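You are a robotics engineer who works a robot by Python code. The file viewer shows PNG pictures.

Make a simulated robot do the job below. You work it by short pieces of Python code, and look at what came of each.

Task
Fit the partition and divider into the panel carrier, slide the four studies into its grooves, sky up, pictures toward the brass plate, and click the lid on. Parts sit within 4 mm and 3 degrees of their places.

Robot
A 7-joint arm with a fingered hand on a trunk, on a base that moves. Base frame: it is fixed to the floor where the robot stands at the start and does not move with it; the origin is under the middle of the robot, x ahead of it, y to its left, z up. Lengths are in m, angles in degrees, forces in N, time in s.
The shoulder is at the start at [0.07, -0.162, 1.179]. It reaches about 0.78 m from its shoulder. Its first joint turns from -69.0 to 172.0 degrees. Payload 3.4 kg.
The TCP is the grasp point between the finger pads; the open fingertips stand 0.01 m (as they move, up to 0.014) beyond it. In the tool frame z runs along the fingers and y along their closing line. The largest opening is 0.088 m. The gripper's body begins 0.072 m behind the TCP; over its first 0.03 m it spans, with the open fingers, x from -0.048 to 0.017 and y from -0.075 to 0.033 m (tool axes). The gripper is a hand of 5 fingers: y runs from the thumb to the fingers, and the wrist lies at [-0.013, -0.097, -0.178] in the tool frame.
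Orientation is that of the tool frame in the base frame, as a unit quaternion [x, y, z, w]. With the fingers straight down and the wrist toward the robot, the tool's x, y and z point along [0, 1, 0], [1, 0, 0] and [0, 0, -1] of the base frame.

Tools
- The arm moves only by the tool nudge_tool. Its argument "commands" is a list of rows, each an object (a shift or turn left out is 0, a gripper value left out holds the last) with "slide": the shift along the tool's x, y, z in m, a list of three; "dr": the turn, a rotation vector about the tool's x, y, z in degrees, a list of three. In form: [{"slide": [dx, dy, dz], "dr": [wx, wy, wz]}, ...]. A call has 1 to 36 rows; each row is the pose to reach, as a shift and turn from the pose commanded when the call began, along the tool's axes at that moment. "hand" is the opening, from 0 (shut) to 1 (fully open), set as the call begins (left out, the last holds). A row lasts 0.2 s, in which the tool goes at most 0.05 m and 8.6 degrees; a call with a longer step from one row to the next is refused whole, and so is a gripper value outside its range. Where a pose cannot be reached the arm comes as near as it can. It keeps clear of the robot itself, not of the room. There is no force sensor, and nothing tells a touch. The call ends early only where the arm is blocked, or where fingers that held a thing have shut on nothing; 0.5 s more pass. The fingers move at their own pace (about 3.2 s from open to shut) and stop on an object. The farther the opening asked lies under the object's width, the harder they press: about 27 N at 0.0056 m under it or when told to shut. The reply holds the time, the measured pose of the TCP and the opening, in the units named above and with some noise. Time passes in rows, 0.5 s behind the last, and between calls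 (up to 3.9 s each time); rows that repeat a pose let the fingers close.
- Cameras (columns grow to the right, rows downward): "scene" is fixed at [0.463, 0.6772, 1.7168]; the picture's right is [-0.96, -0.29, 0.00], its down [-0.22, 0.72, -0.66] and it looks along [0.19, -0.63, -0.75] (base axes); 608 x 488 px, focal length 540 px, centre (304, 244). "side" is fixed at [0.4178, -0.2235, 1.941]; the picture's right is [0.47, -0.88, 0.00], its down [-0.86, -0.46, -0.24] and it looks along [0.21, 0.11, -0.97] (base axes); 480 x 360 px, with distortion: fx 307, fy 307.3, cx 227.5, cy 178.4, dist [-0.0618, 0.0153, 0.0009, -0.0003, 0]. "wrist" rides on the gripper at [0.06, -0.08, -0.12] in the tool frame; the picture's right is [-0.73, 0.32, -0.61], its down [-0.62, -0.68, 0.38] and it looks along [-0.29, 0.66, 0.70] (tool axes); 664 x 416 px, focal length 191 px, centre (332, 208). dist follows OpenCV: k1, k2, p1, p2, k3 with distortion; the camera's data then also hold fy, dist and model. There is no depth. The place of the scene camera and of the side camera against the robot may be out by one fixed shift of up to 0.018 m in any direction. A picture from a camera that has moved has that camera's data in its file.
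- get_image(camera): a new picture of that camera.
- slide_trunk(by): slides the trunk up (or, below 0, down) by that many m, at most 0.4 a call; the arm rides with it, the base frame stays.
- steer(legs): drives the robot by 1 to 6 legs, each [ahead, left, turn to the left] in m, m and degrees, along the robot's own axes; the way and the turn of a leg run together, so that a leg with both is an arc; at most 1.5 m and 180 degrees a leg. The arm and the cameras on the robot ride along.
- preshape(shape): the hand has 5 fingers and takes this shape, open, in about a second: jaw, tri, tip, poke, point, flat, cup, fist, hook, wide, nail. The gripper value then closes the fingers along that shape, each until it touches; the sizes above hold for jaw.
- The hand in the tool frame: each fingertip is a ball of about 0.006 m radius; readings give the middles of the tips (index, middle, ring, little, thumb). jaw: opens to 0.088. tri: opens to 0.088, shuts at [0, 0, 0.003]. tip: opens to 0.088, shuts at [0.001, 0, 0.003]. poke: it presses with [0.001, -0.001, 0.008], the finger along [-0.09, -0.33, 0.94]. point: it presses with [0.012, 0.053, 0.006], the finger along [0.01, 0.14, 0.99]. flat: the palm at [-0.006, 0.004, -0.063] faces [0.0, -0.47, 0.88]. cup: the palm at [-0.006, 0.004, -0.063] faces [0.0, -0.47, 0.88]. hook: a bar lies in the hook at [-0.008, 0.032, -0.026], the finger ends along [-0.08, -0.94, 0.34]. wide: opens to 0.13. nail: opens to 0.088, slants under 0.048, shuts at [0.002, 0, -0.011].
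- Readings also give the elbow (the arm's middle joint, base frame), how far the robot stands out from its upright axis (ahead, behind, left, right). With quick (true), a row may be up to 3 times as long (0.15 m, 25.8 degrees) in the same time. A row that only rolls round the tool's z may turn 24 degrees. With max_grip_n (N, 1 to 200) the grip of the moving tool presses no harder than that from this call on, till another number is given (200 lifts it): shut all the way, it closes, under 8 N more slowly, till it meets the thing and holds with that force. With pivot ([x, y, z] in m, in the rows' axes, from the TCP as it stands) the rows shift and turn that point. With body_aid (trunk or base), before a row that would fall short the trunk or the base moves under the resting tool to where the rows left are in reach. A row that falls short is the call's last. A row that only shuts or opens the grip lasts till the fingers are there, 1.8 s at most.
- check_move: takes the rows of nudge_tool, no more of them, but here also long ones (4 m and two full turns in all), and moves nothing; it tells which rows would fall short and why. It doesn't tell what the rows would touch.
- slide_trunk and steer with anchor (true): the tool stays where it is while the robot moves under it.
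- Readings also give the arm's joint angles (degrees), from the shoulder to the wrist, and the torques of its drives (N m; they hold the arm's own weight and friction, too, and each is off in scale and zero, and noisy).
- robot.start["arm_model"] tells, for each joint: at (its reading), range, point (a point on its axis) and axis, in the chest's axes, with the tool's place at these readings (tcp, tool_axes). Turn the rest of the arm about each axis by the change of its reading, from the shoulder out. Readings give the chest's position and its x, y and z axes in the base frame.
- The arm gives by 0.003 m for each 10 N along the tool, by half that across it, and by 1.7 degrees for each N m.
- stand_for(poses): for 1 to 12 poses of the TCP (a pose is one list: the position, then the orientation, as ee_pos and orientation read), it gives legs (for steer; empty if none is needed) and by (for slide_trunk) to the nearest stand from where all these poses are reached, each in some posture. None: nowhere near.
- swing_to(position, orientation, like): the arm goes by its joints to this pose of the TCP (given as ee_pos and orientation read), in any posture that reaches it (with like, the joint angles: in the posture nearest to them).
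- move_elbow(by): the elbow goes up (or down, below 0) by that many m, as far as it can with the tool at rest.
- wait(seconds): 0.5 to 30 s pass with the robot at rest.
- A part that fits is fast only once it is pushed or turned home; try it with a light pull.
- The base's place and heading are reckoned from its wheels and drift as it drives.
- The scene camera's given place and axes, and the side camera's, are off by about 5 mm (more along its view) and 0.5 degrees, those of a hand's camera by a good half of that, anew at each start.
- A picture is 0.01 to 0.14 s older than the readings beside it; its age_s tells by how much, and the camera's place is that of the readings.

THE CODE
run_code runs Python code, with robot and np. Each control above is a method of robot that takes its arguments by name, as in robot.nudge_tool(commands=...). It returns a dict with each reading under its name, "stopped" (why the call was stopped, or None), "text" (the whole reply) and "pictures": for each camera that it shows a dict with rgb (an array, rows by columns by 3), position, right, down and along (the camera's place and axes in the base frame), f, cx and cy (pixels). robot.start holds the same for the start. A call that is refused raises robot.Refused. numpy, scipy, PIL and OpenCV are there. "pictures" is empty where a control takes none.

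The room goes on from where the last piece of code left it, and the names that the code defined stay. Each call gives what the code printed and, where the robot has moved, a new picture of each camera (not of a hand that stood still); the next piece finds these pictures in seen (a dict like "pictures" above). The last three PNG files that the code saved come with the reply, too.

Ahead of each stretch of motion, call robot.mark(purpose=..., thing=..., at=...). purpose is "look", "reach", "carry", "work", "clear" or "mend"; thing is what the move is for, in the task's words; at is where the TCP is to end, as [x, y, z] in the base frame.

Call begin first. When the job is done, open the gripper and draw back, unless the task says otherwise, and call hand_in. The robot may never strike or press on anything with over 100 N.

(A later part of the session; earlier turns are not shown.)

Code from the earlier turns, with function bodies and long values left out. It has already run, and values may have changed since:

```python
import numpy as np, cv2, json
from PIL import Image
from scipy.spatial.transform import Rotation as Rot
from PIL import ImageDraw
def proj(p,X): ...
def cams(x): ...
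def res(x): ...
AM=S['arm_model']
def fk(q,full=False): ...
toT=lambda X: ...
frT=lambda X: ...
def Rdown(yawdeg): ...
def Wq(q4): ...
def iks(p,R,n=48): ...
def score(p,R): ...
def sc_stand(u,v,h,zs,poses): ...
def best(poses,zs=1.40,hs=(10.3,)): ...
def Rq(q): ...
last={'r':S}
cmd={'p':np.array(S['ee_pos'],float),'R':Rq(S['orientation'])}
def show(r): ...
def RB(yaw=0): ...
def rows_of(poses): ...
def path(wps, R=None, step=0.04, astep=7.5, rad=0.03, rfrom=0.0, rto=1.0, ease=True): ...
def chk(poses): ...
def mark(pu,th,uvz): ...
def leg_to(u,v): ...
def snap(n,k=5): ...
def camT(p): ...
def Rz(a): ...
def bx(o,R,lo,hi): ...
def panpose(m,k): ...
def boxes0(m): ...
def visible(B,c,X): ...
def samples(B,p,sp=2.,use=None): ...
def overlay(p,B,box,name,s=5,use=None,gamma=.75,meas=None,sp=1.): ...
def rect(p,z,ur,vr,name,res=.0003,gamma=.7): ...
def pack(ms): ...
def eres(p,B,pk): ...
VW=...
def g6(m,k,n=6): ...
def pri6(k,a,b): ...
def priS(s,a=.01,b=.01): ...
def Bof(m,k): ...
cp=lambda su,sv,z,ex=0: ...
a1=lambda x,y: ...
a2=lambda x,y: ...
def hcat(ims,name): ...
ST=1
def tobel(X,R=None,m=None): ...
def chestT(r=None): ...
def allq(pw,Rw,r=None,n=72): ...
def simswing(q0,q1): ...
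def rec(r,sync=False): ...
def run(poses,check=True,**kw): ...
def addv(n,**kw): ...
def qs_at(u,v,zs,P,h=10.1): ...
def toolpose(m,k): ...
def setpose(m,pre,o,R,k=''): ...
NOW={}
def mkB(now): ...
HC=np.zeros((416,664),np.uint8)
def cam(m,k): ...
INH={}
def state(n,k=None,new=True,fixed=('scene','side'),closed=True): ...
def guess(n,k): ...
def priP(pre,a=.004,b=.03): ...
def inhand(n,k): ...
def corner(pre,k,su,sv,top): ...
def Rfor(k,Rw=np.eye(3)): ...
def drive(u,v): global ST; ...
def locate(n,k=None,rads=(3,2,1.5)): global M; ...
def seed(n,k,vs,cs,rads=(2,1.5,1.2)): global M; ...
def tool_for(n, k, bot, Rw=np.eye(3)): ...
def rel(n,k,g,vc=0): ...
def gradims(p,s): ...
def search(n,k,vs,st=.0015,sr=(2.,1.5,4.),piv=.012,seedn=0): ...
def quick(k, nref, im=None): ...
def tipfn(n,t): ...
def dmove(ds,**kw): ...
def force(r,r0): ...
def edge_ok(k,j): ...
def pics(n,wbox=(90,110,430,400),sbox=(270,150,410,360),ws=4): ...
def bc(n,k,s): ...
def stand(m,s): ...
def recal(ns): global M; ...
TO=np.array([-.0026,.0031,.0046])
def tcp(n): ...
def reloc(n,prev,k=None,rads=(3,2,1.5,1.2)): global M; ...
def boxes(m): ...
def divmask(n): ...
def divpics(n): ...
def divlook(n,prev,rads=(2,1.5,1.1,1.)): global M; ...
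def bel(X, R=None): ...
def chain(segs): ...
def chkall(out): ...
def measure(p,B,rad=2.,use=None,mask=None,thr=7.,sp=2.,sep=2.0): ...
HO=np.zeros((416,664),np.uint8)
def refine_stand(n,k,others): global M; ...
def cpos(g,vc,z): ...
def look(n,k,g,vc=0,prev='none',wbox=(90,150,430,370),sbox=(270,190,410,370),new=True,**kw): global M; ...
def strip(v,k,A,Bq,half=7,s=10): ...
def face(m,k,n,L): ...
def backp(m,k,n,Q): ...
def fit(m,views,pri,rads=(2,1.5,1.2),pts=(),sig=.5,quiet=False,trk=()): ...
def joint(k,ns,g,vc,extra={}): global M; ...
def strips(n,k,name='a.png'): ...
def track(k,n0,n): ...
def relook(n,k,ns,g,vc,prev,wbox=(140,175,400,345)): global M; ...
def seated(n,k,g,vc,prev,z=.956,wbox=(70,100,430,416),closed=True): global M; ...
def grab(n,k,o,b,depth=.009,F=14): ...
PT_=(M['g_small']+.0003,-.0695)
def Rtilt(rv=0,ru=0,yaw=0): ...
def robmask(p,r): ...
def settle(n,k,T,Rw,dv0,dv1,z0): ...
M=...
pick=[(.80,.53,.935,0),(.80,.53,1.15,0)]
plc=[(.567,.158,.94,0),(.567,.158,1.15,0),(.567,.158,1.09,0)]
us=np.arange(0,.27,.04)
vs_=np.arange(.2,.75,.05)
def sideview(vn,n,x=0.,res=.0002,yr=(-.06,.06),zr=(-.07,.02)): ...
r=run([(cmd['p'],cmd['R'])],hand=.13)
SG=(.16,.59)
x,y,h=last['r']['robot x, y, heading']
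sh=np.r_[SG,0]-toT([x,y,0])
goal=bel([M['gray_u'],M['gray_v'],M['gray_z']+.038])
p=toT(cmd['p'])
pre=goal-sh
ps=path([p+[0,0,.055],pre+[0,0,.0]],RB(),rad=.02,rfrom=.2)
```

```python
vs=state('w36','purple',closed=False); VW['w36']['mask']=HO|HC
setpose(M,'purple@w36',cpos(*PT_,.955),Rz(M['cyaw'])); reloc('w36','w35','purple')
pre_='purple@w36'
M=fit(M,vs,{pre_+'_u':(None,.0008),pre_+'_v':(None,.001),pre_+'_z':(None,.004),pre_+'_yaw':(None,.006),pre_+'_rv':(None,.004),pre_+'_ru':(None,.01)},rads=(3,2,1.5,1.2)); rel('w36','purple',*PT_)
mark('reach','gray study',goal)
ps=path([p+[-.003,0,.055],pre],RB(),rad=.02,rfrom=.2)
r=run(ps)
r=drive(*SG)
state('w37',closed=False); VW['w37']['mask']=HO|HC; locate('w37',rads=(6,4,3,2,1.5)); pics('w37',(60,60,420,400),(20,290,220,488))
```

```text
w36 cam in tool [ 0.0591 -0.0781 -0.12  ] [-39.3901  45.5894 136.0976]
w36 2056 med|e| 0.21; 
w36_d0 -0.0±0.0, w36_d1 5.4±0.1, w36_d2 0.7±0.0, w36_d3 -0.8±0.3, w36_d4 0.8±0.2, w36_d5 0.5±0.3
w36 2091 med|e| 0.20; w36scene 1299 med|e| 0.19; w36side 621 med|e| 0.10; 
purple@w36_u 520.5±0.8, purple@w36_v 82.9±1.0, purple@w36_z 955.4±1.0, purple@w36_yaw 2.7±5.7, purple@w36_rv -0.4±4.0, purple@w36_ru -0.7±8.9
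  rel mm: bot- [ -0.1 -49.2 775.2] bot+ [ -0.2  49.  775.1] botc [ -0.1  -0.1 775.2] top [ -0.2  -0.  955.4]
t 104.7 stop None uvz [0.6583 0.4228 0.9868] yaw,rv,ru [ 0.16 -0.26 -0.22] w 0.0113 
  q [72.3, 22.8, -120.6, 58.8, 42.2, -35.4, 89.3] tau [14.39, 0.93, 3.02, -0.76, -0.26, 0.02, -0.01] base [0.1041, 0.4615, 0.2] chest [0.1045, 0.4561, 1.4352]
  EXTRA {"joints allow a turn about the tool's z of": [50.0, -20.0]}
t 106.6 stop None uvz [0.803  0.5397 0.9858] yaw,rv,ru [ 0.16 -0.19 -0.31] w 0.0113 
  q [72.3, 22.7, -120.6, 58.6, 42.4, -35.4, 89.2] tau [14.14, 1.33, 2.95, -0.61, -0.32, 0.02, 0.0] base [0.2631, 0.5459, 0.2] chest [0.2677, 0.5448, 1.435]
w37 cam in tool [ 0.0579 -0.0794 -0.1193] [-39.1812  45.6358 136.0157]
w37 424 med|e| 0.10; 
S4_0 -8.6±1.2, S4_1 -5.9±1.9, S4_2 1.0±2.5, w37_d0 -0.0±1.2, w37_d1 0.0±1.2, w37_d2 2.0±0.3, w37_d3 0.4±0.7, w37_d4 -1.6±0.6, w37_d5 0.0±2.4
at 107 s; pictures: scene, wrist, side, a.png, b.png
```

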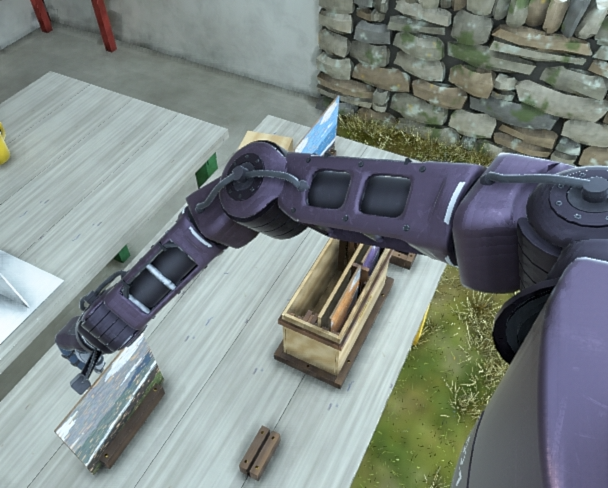

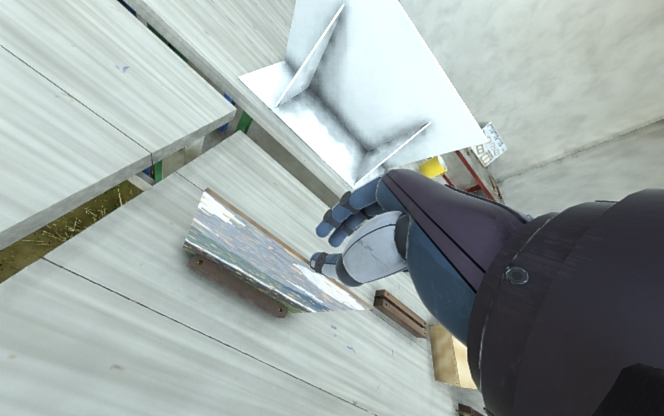

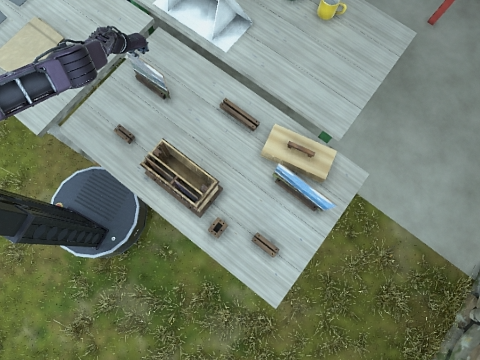

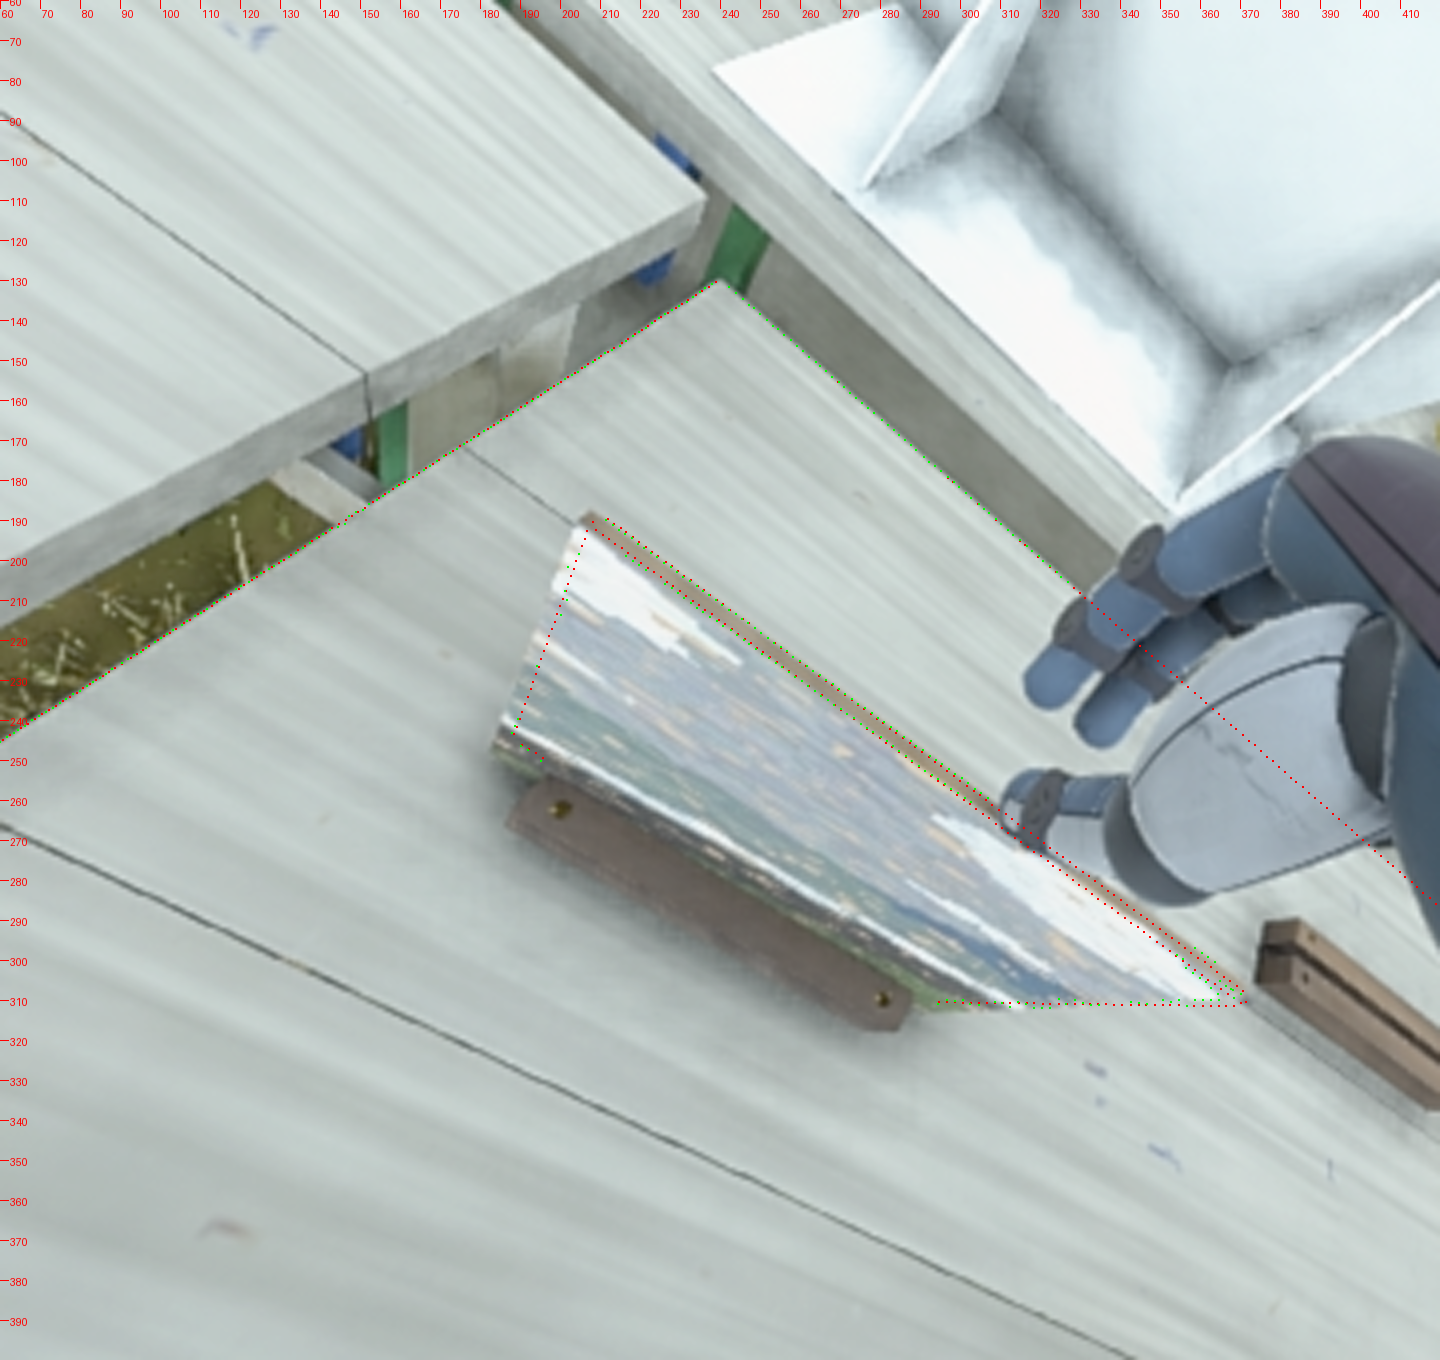

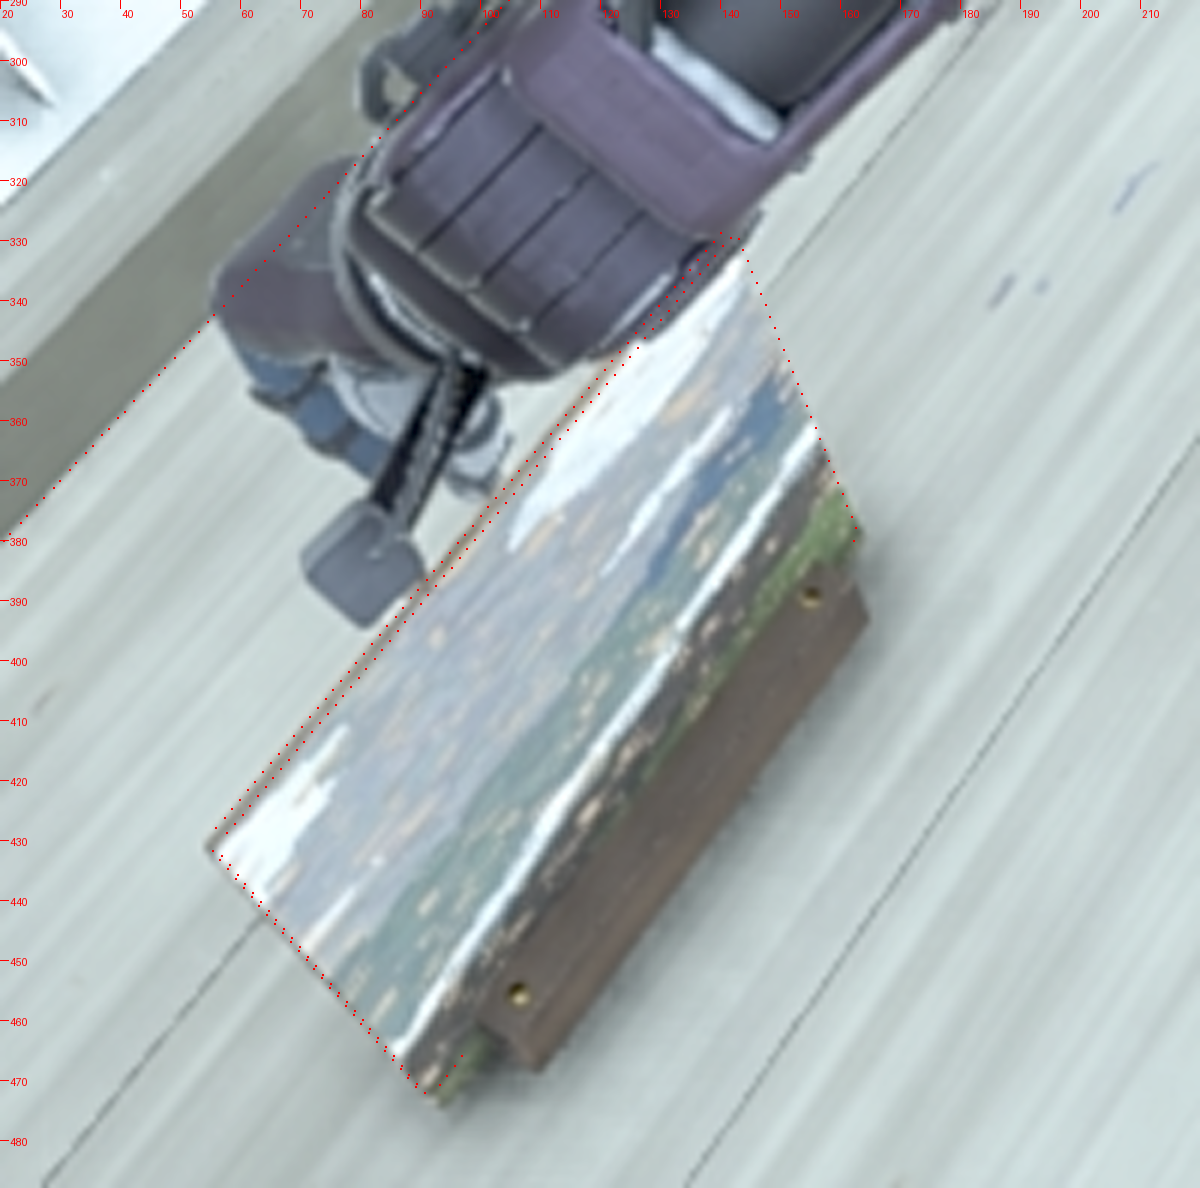

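```python
n='w37';k='gray'
M=fit(M,[n],{**{f'S{ST}_{i}':(None,.005) for i in range(3)},**pri6(n+'_d',.0012,.0025)},rads=(2,2),pts=[(n,corner(k,k,1,1,1),(207.8,187.4)),(n,corner(k,k,-1,1,1),(204.3,190.8))]*4)
o,b=refine_stand(n,k,['scene','w25','w26','w31']); print(M['gray_w'],M['gray_h'],M['gray_t'])
overlay(cam(M,n),Bof(M,n),(170,170,390,330),'a.png',6,meas=VW[n].get('ms'),sp=2.)
```

```text
w37 442 med|e| 0.19; 
S4_0 -8.9±1.2, S4_1 -10.0±1.7, S4_2 2.3±2.2, w37_d0 -0.0±1.2, w37_d1 -0.2±1.2, w37_d2 5.2±0.3, w37_d3 6.3±0.4, w37_d4 2.5±0.6, w37_d5 0.9±2.2
w37 444 med|e| 0.10; scene 172 med|e| 0.10; w25 36 med|e| 0.36; w26 34 med|e| 0.31; w31 66 med|e| 0.13; 
w37_d0 -0.2±0.2, w37_d1 1.5±0.4, w37_d2 3.9±0.4, w37_d3 3.3±0.7, w37_d4 0.6±0.7, w37_d5 0.7±0.5, gray_u 795.8±0.3, gray_v 529.3±0.1, gray_z 952.0±0.6, gray_w 198.5±0.3, gray_h 177.7±1.4, gray_t 3.5±0.1, gray_rv 9.0±2.9, gray_yaw 3.6±0.9
top [0.7958 0.5293 0.952 ] bottom [0.7942 0.5293 0.7742] tcp [0.7966 0.5298 0.9919]
0.19846955347286388 0.1777433976398671 0.003545618192398228
at 107 s; pictures: a.png
```

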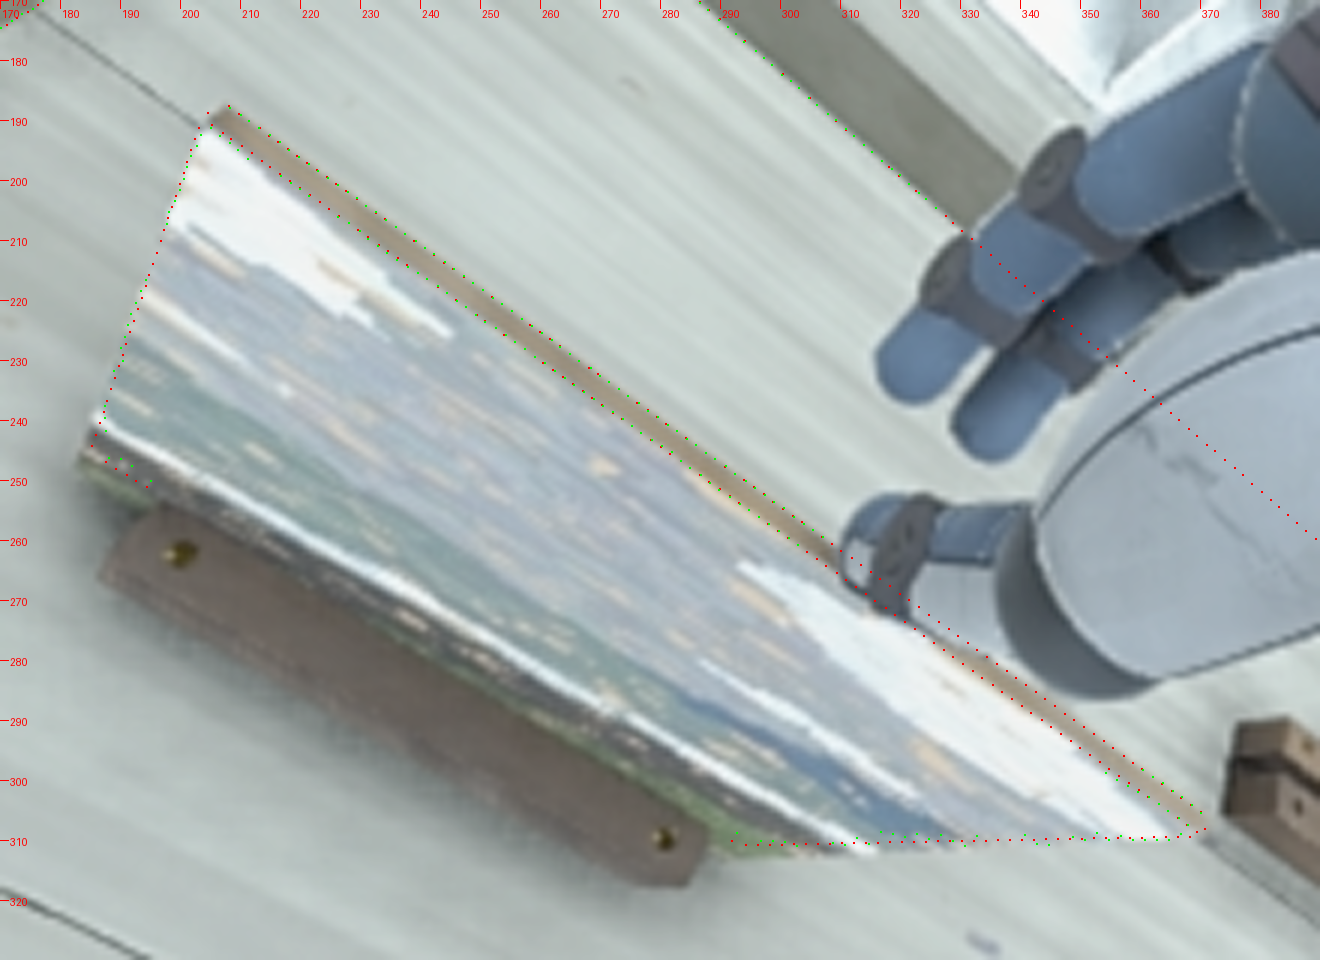

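```python
M.update(gray_h=.1803,gray_t=.0033,gray_rv=.03,gray_z=.9505)
for o_ in ['scene','w31']: VW[o_]['use']=lambda b:b==k
M=fit(M,[n,'scene','w31'],{**{f'S{ST}_{i}':(None,.002) for i in range(2)},**{f'{n}_d{i}':(None,.0015 if i<3 else .003) for i in range(6)},**{k+s:(None,.002) for s in('_u','_v','_z','_w')},k+'_rv':(None,.02),k+'_yaw':(None,.01)},rads=(2,1.5,1.2),pts=[(n,corner(k,k,-1,1,0),(182.3,249.7)),('scene',corner(k,k,-1,1,0),(93.5,475)),(n,corner(k,k,1,1,1),(207.8,187.4))]*3)
for o_ in ['scene','w31']: VW[o_]['use']=None
o,R=panpose(M,k); b=o+R@[0,0,-.1803]; print(o,b,tcp(n))
overlay(cam(M,n),Bof(M,n),(170,170,390,330),'a.png',6,meas=VW[n].get('ms'),sp=2.)
overlay(cam(M,'scene'),Bof(M,n),(40,315,180,488),'b.png',6,meas=VW['scene'].get('ms'),sp=2.)
```

```text
w37 455 med|e| 0.10; scene 204 med|e| 0.10; w31 69 med|e| 0.19; 
S4_0 -8.7±1.2, S4_1 -9.1±1.2, w37_d0 -0.1±1.2, w37_d1 2.0±1.2, w37_d2 2.4±0.3, w37_d3 1.3±0.5, w37_d4 -1.8±0.7, w37_d5 -0.9±0.5, gray_u 795.6±0.3, gray_v 529.8±0.1, gray_z 952.5±0.4, gray_w 197.3±0.3, gray_rv 28.0±1.6, gray_yaw 4.0±1.0
[0.7956 0.5298 0.9525] [0.7905 0.5298 0.7723] [0.7972 0.5308 0.9906]
at 107 s; pictures: a.png, b.png
```

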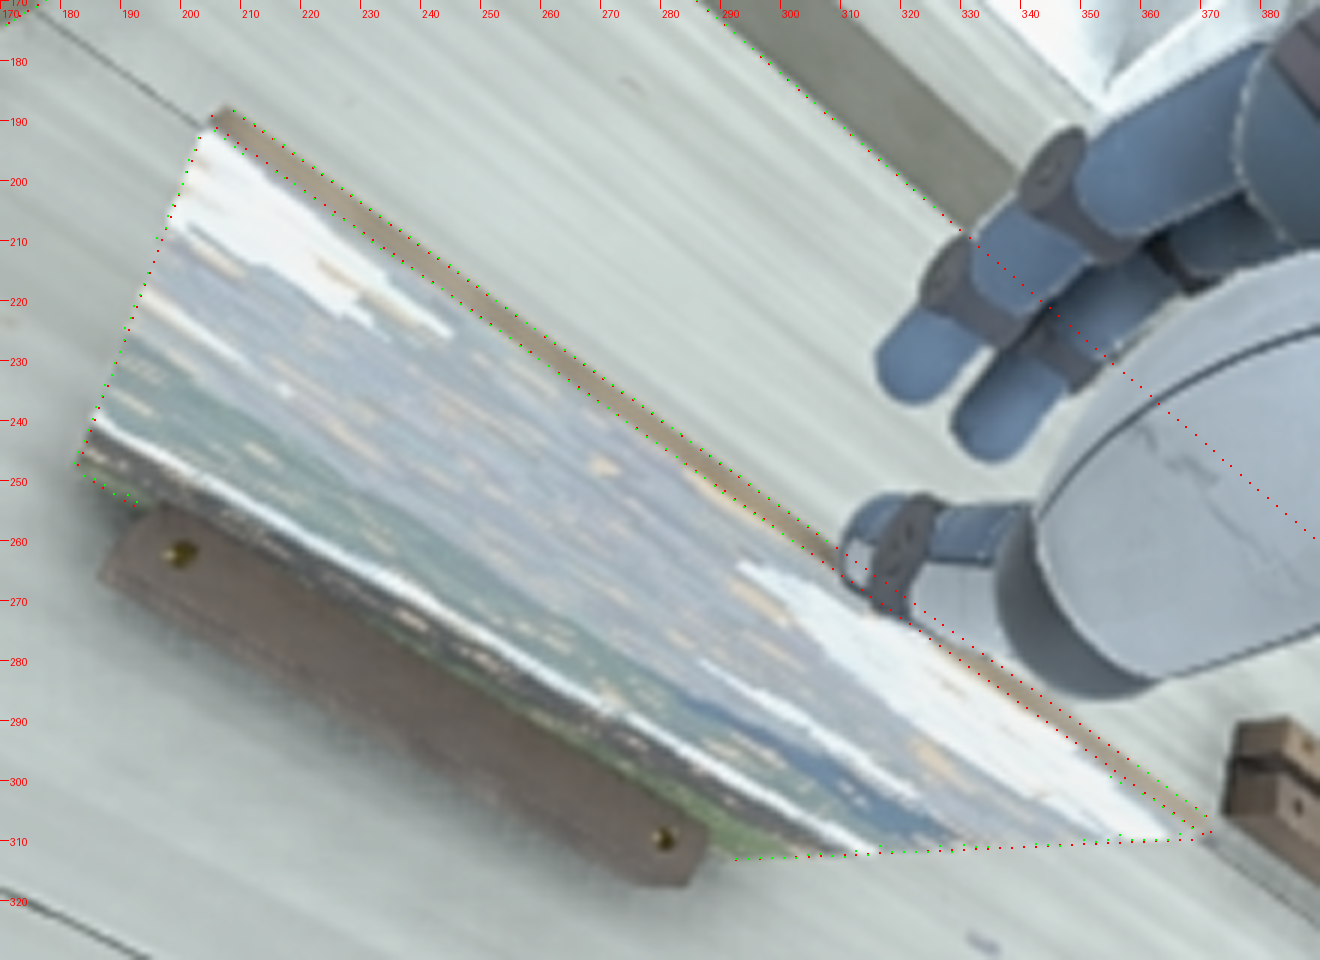

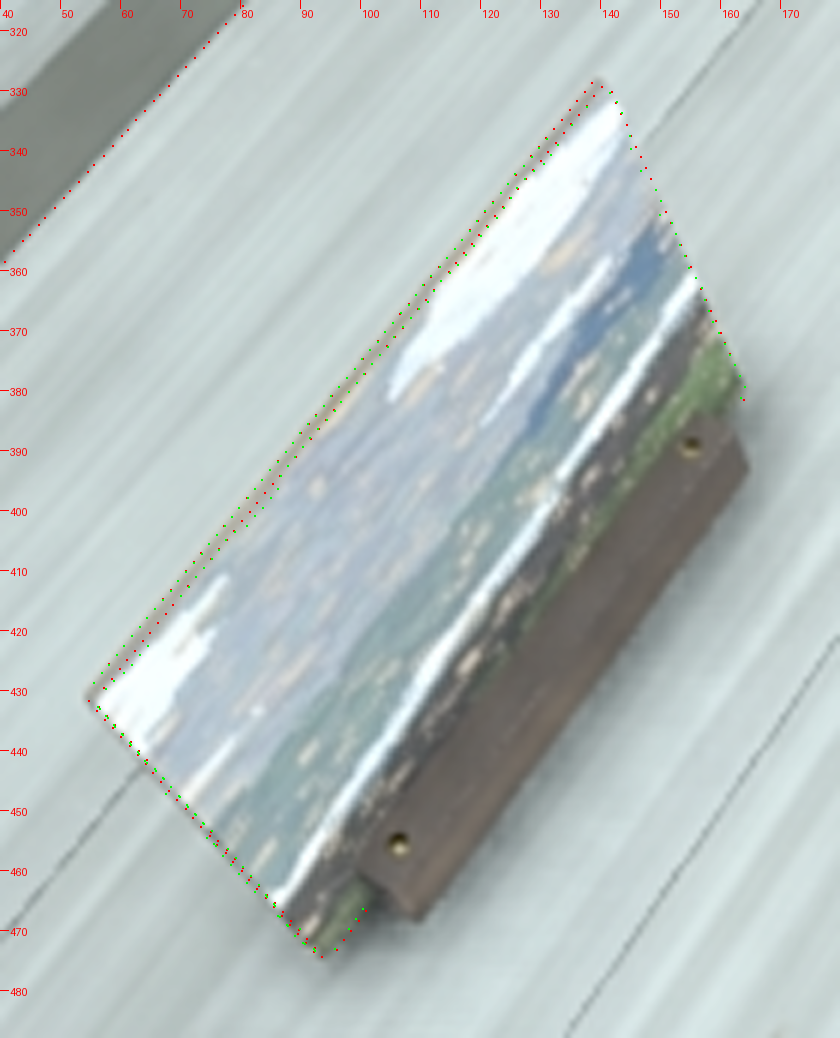

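```python
mark('reach','gray study',bel([b[0],o[1],o[2]-.009]))
grab(n,k,o,b)
GT=(float(M['g_gray']),0.)
Rc_=Rtilt(-5); goal=bel(cpos(*GT,1.142),Rc_); p=toT(cmd['p'])
ps=path([p+[0,0,.07],[p[0]-.03,p[1]-.05,1.155],[goal[0]+.01,goal[1]+.04,1.155],goal],Rc_,step=.03,rad=.05,rfrom=.2,rto=.8)
ps=[(cmd['p']+[0,0,.005],cmd['R'])]+ps
chk(ps+[(ps[-1][0]-[0,0,z],Rc_) for z in(.04,.08,.12,.16,.2)])
```

```text
delta [-0.0066 -0.001  -0.0471]
t 108.0 stop None uvz [0.7951 0.5356 0.938 ] yaw,rv,ru [ 0.16 -0.26 -0.22] w 0.0231 
  q [64.7, 18.3, -119.2, 47.0, 40.2, -29.9, 88.8] tau [13.11, -0.01, 2.42, -1.19, -0.22, 0.07, -0.05] base [0.2631, 0.5459, 0.2] chest [0.2664, 0.544, 1.4354]
  EXTRA {"joints allow a turn about the tool's z of": [40.0, -20.0]}
t 110.0 stop None uvz [0.7945 0.5372 0.9388] yaw,rv,ru [ 0.16 -0.35 -0.29] w 0.0001 
  q [64.8, 18.5, -119.1, 47.7, 39.6, -30.4, 89.3] tau [14.54, 1.05, 2.82, -0.79, -0.36, 0.01, -0.01] base [0.2631, 0.5459, 0.2] chest [0.2668, 0.544, 1.4354]
  EXTRA {"joints allow a turn about the tool's z of": [40.0, -20.0]}
[[0.0073, 0.0048, 0.0027], [-0.0082, 0.0049, 0.0028], [-0.0218, -0.006, -0.0524], [-0.0307, -0.0064, -0.0575], [0.0, -0.0067, 0.0018]]
28 every row is in reach
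fingertips at the last pose, as now bent (base frame): [[0.593, 0.065, 0.936], [0.59, 0.049, 0.936], [0.572, 0.039, 0.99], [0.57, 0.03, 0.995], [0.58, 0.059, 0.936]]
at 110 s; pictures: scene, wrist, side
```

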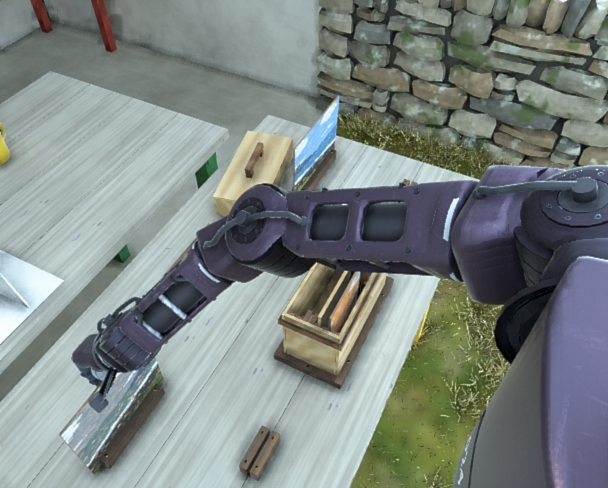

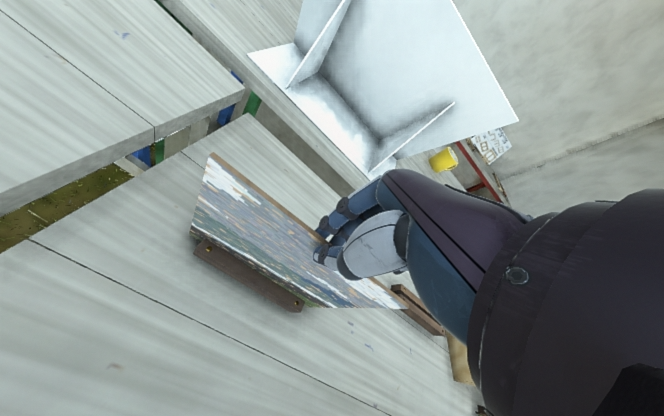

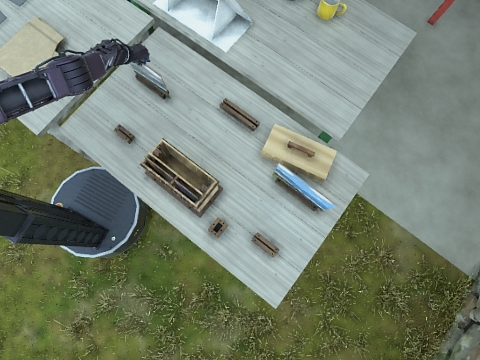

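```python
mark('carry','gray study',goal)
r=run(ps); print(r['fingertips'])
INH[k]=(INH[k][0],Rdown(0).T@Rot.from_euler('y',4,degrees=True).as_matrix())
vs=look('w38',k,*GT,sr=(2,2.5,3),wbox=(90,130,430,370),sbox=(250,170,410,370))
```

```text
t 115.8 stop None uvz [0.5657 0.162  1.1395] yaw,rv,ru [ 0.   -5.09  0.38] w 0.0001 
  q [87.0, 112.6, -115.0, 112.1, 60.1, -23.7, 27.4] tau [1.29, 0.11, 4.77, 0.65, -0.18, 0.52, 0.06] base [0.2631, 0.5459, 0.2] chest [0.2647, 0.5422, 1.4353]
  EXTRA {"joints allow a turn about the tool's z of": [70.0, 0.0]}
[[0.0078, 0.0038, 0.0038], [-0.0082, 0.0049, 0.0028], [-0.0212, -0.0042, -0.0553], [-0.0305, -0.0039, -0.0592], [-0.0003, -0.0069, 0.0024]]
w38 cam in tool [ 0.0589 -0.0777 -0.1198] [-39.3031  45.7118 135.9903]
w38 944 med|e| 0.29; 
w38_d0 1.6±0.1, w38_d1 -3.0±0.2, w38_d2 -0.8±0.1, w38_d3 7.7±0.3, w38_d4 -0.8±0.3, w38_d5 0.5±0.5
  search [238, 238, 237, 229, 211] of 371 [-1.5  0.7 -0.5 -0.4  0.4  0.3]
w38 1187 med|e| 0.21; w38scene 1523 med|e| 0.17; w38side 635 med|e| 0.10; 
w38_d0 1.8±0.1, w38_d1 -3.0±0.2, w38_d2 -0.8±0.1, w38_d3 7.6±0.3, w38_d4 -0.4±0.3, w38_d5 0.9±0.5, gray@w38_u 561.8±0.1, gray@w38_v 150.6±0.2, gray@w38_z 1150.3±0.2, gray@w38_yaw 19.9±1.0, gray@w38_rv -1.8±0.7, gray@w38_ru -1.4±1.4
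w38 gray top in tool [-1.242   0.996  -4.0891] rot(u,v,z) [-0.8849  5.1026  0.9026]
   bottom corners [0.5641 0.0517 0.9701] [0.5601 0.2489 0.9699] top [0.5618 0.1506 1.1503]
  rel mm: bot- [   1.1 -100.8  970.1] bot+ [ -2.5  96.5 969.9] botc [ -0.7  -2.1 970. ] top [  -1.    -1.9 1150.3]
at 116 s; pictures: scene, wrist, side, a.png, b.png
```

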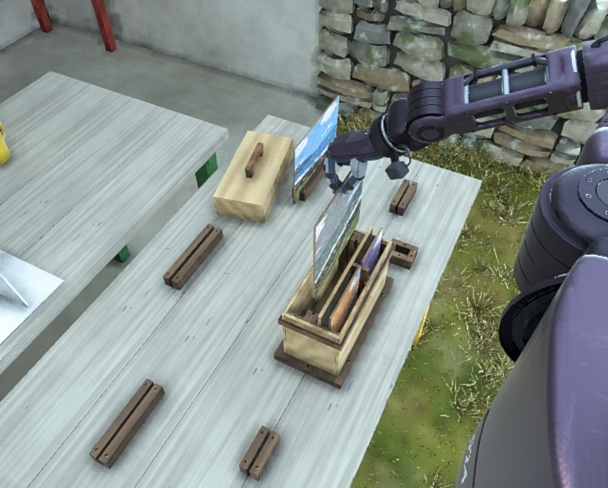

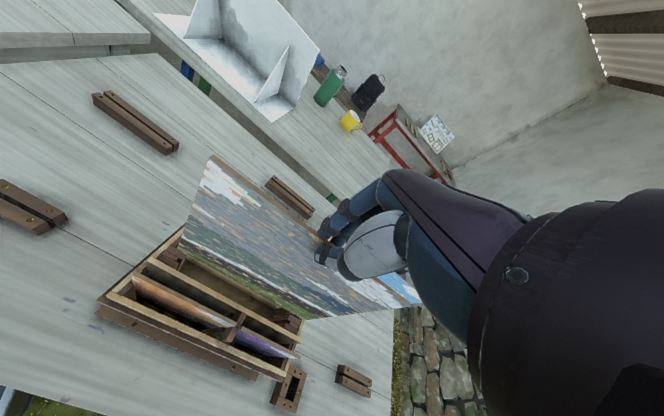

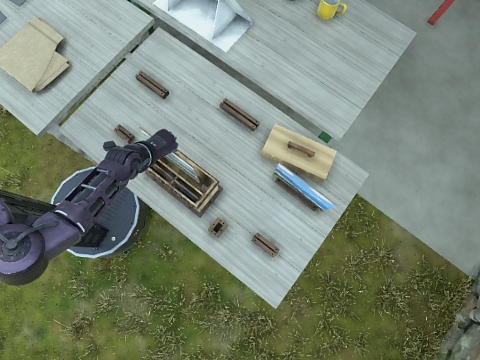

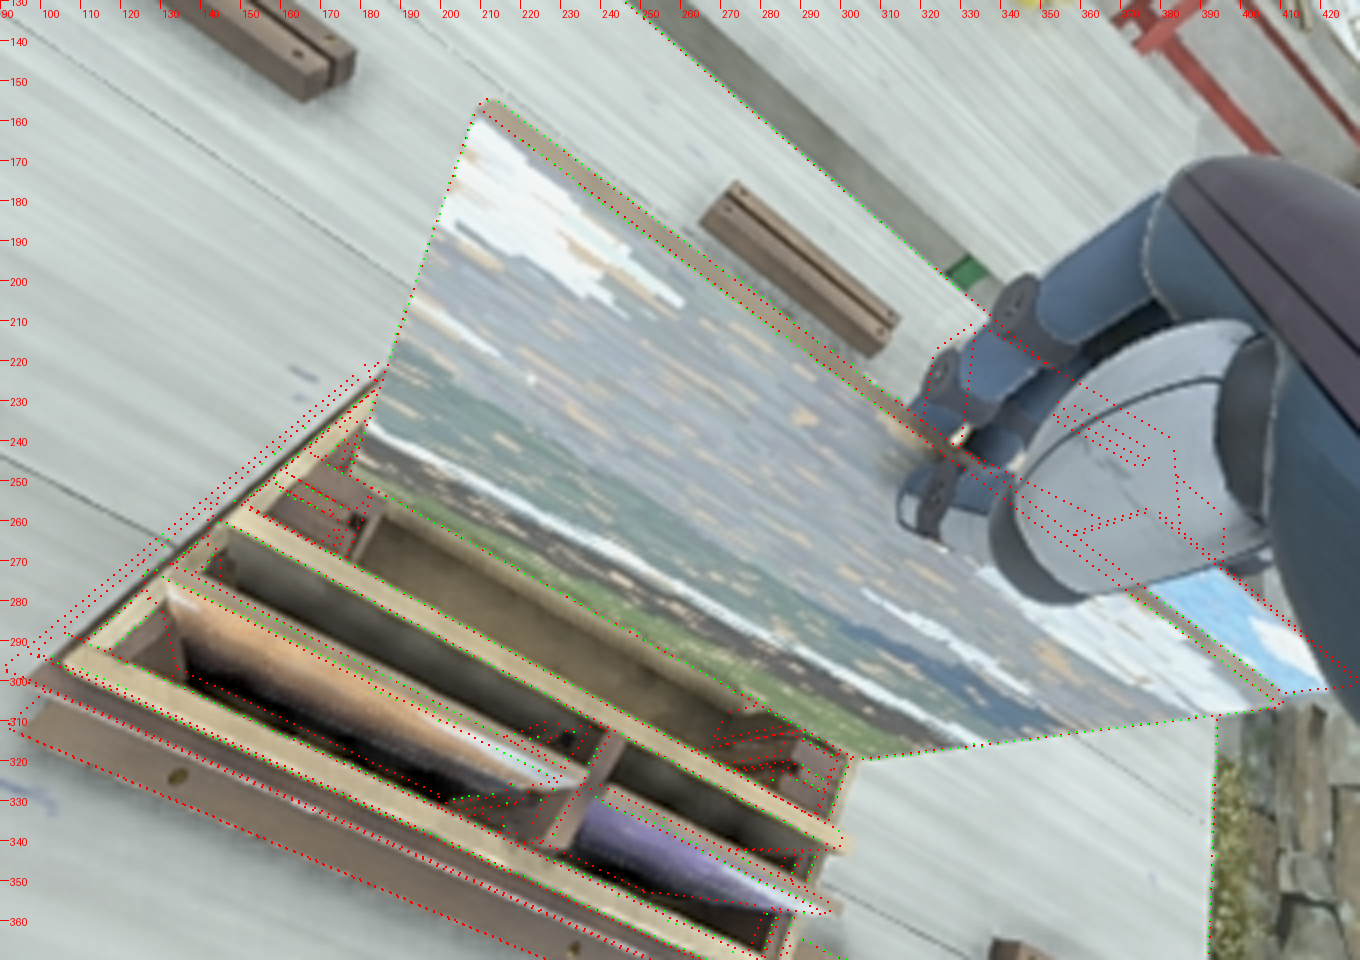

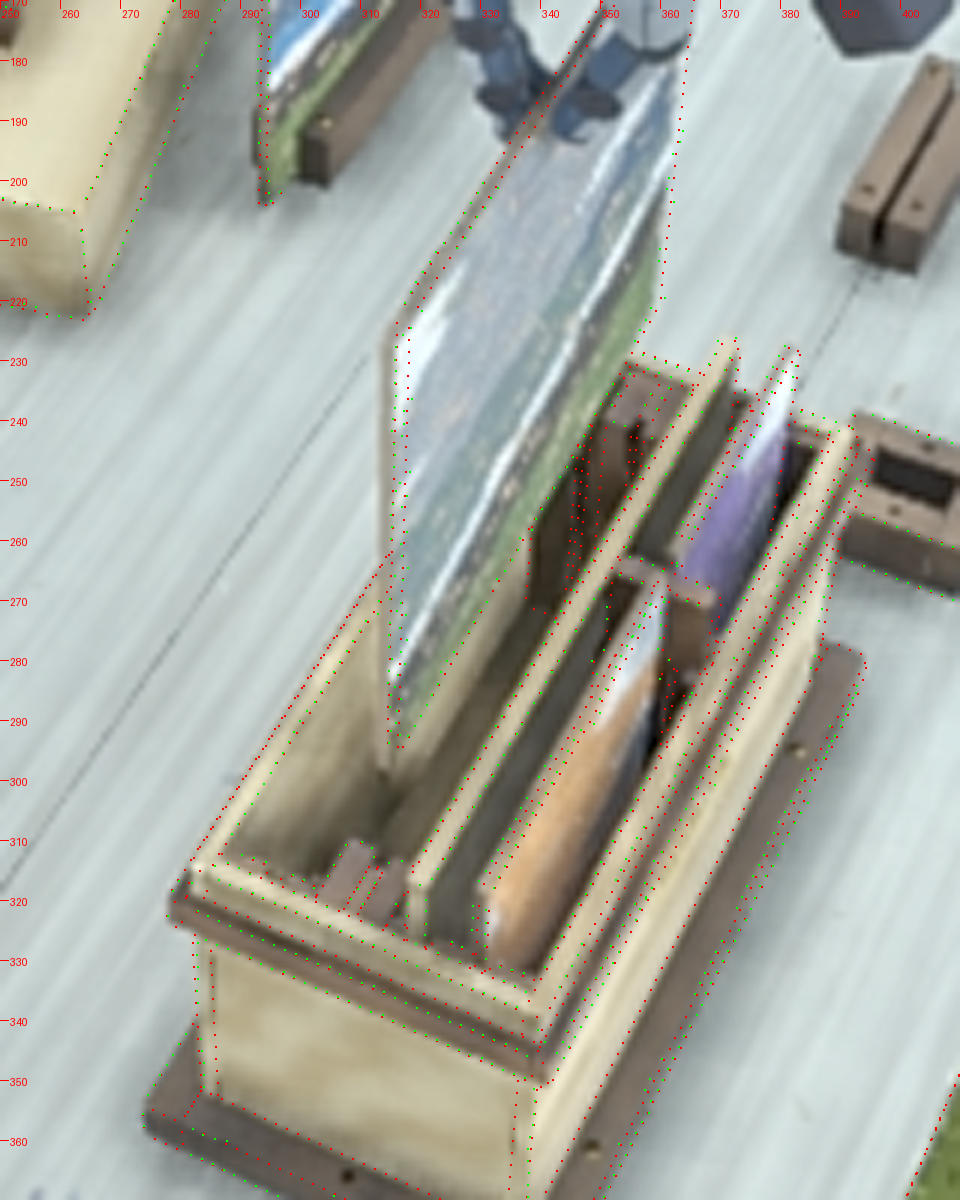

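```python
n='w38'
def cpt(x): return lambda m: np.array([m['cu'],m['cv'],0])+Rz(m['cyaw'])@np.array(x)
def relocpts(n,k,pts,rads=(2,1.5,1.2)):
    global M
    M.update({f'{n}_d{i}':0. for i in range(6)}); VW[n]['use']=(lambda b:not b.startswith(k))
    pr={f'{n}_d{i}':(0,.004 if i<3 else .004) for i in range(6)}
    M=fit(M,[n],pr,rads=(0,),pts=[(n,f,uv) for f,uv in pts]); M=fit(M,[n],pr,rads=rads); VW[n]['use']=None
relocpts(n,k,[(cpt([-M['a'],M['b'],M['zr']]),(105.5,294.5)),(corner(NOW['part'],'part',1,-1,1),(303.5,340)),(corner(NOW['purple'],'purple',1,-1,1),(300.5,356))])
seed(n,k,vs,[('',(1,1,1),(210.5,154.3)),('',(-1,-1,0),(303,320)),('',(-1,-1,1),(411,306.5)),('scene',(1,1,1),(313,225)),('scene',(1,1,0),(312.7,298)),('scene',(-1,-1,0),(359,221))],rads=(1.5,1.2,1.))
rel(n,k,*GT); pics(n,(90,130,430,370),(270,140,410,350)); strips(n,k,'c.png')
```

```text
w38 0 ; 
w38_d0 0.6±1.3, w38_d1 4.7±1.4, w38_d2 0.6±0.9, w38_d3 1.5±3.7, w38_d4 -0.5±3.8, w38_d5 1.4±1.9
w38 1030 med|e| 0.16; 
w38_d0 1.9±0.1, w38_d1 5.8±0.1, w38_d2 -1.0±0.1, w38_d3 0.1±0.3, w38_d4 -0.0±0.3, w38_d5 -0.7±0.4
w38 1322 med|e| 0.15; w38scene 1543 med|e| 0.17; w38side 634 med|e| 0.10; 
w38_d0 1.9±0.1, w38_d1 5.8±0.1, w38_d2 -1.0±0.1, w38_d3 0.2±0.3, w38_d4 0.0±0.3, w38_d5 -0.7±0.4, gray@w38_u 561.8±0.1, gray@w38_v 158.5±0.2, gray@w38_z 1150.4±0.2, gray@w38_yaw 17.8±0.8, gray@w38_rv -1.2±0.7, gray@w38_ru -9.6±1.3
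w38 gray top in tool [-1.1791  1.0311 -4.0338] rot(u,v,z) [-0.9335  5.1126  0.8777]
   bottom corners [0.5638 0.0581 0.9711] [0.5603 0.2554 0.9692] top [0.5618 0.1585 1.1504]
  rel mm: bot- [  0.8 -94.3 971.1] bot+ [ -2.3 102.9 969.2] botc [ -0.8   4.3 970.1] top [  -1.     6.  1150.4]
at 116 s; pictures: a.png, b.png, c.png
```

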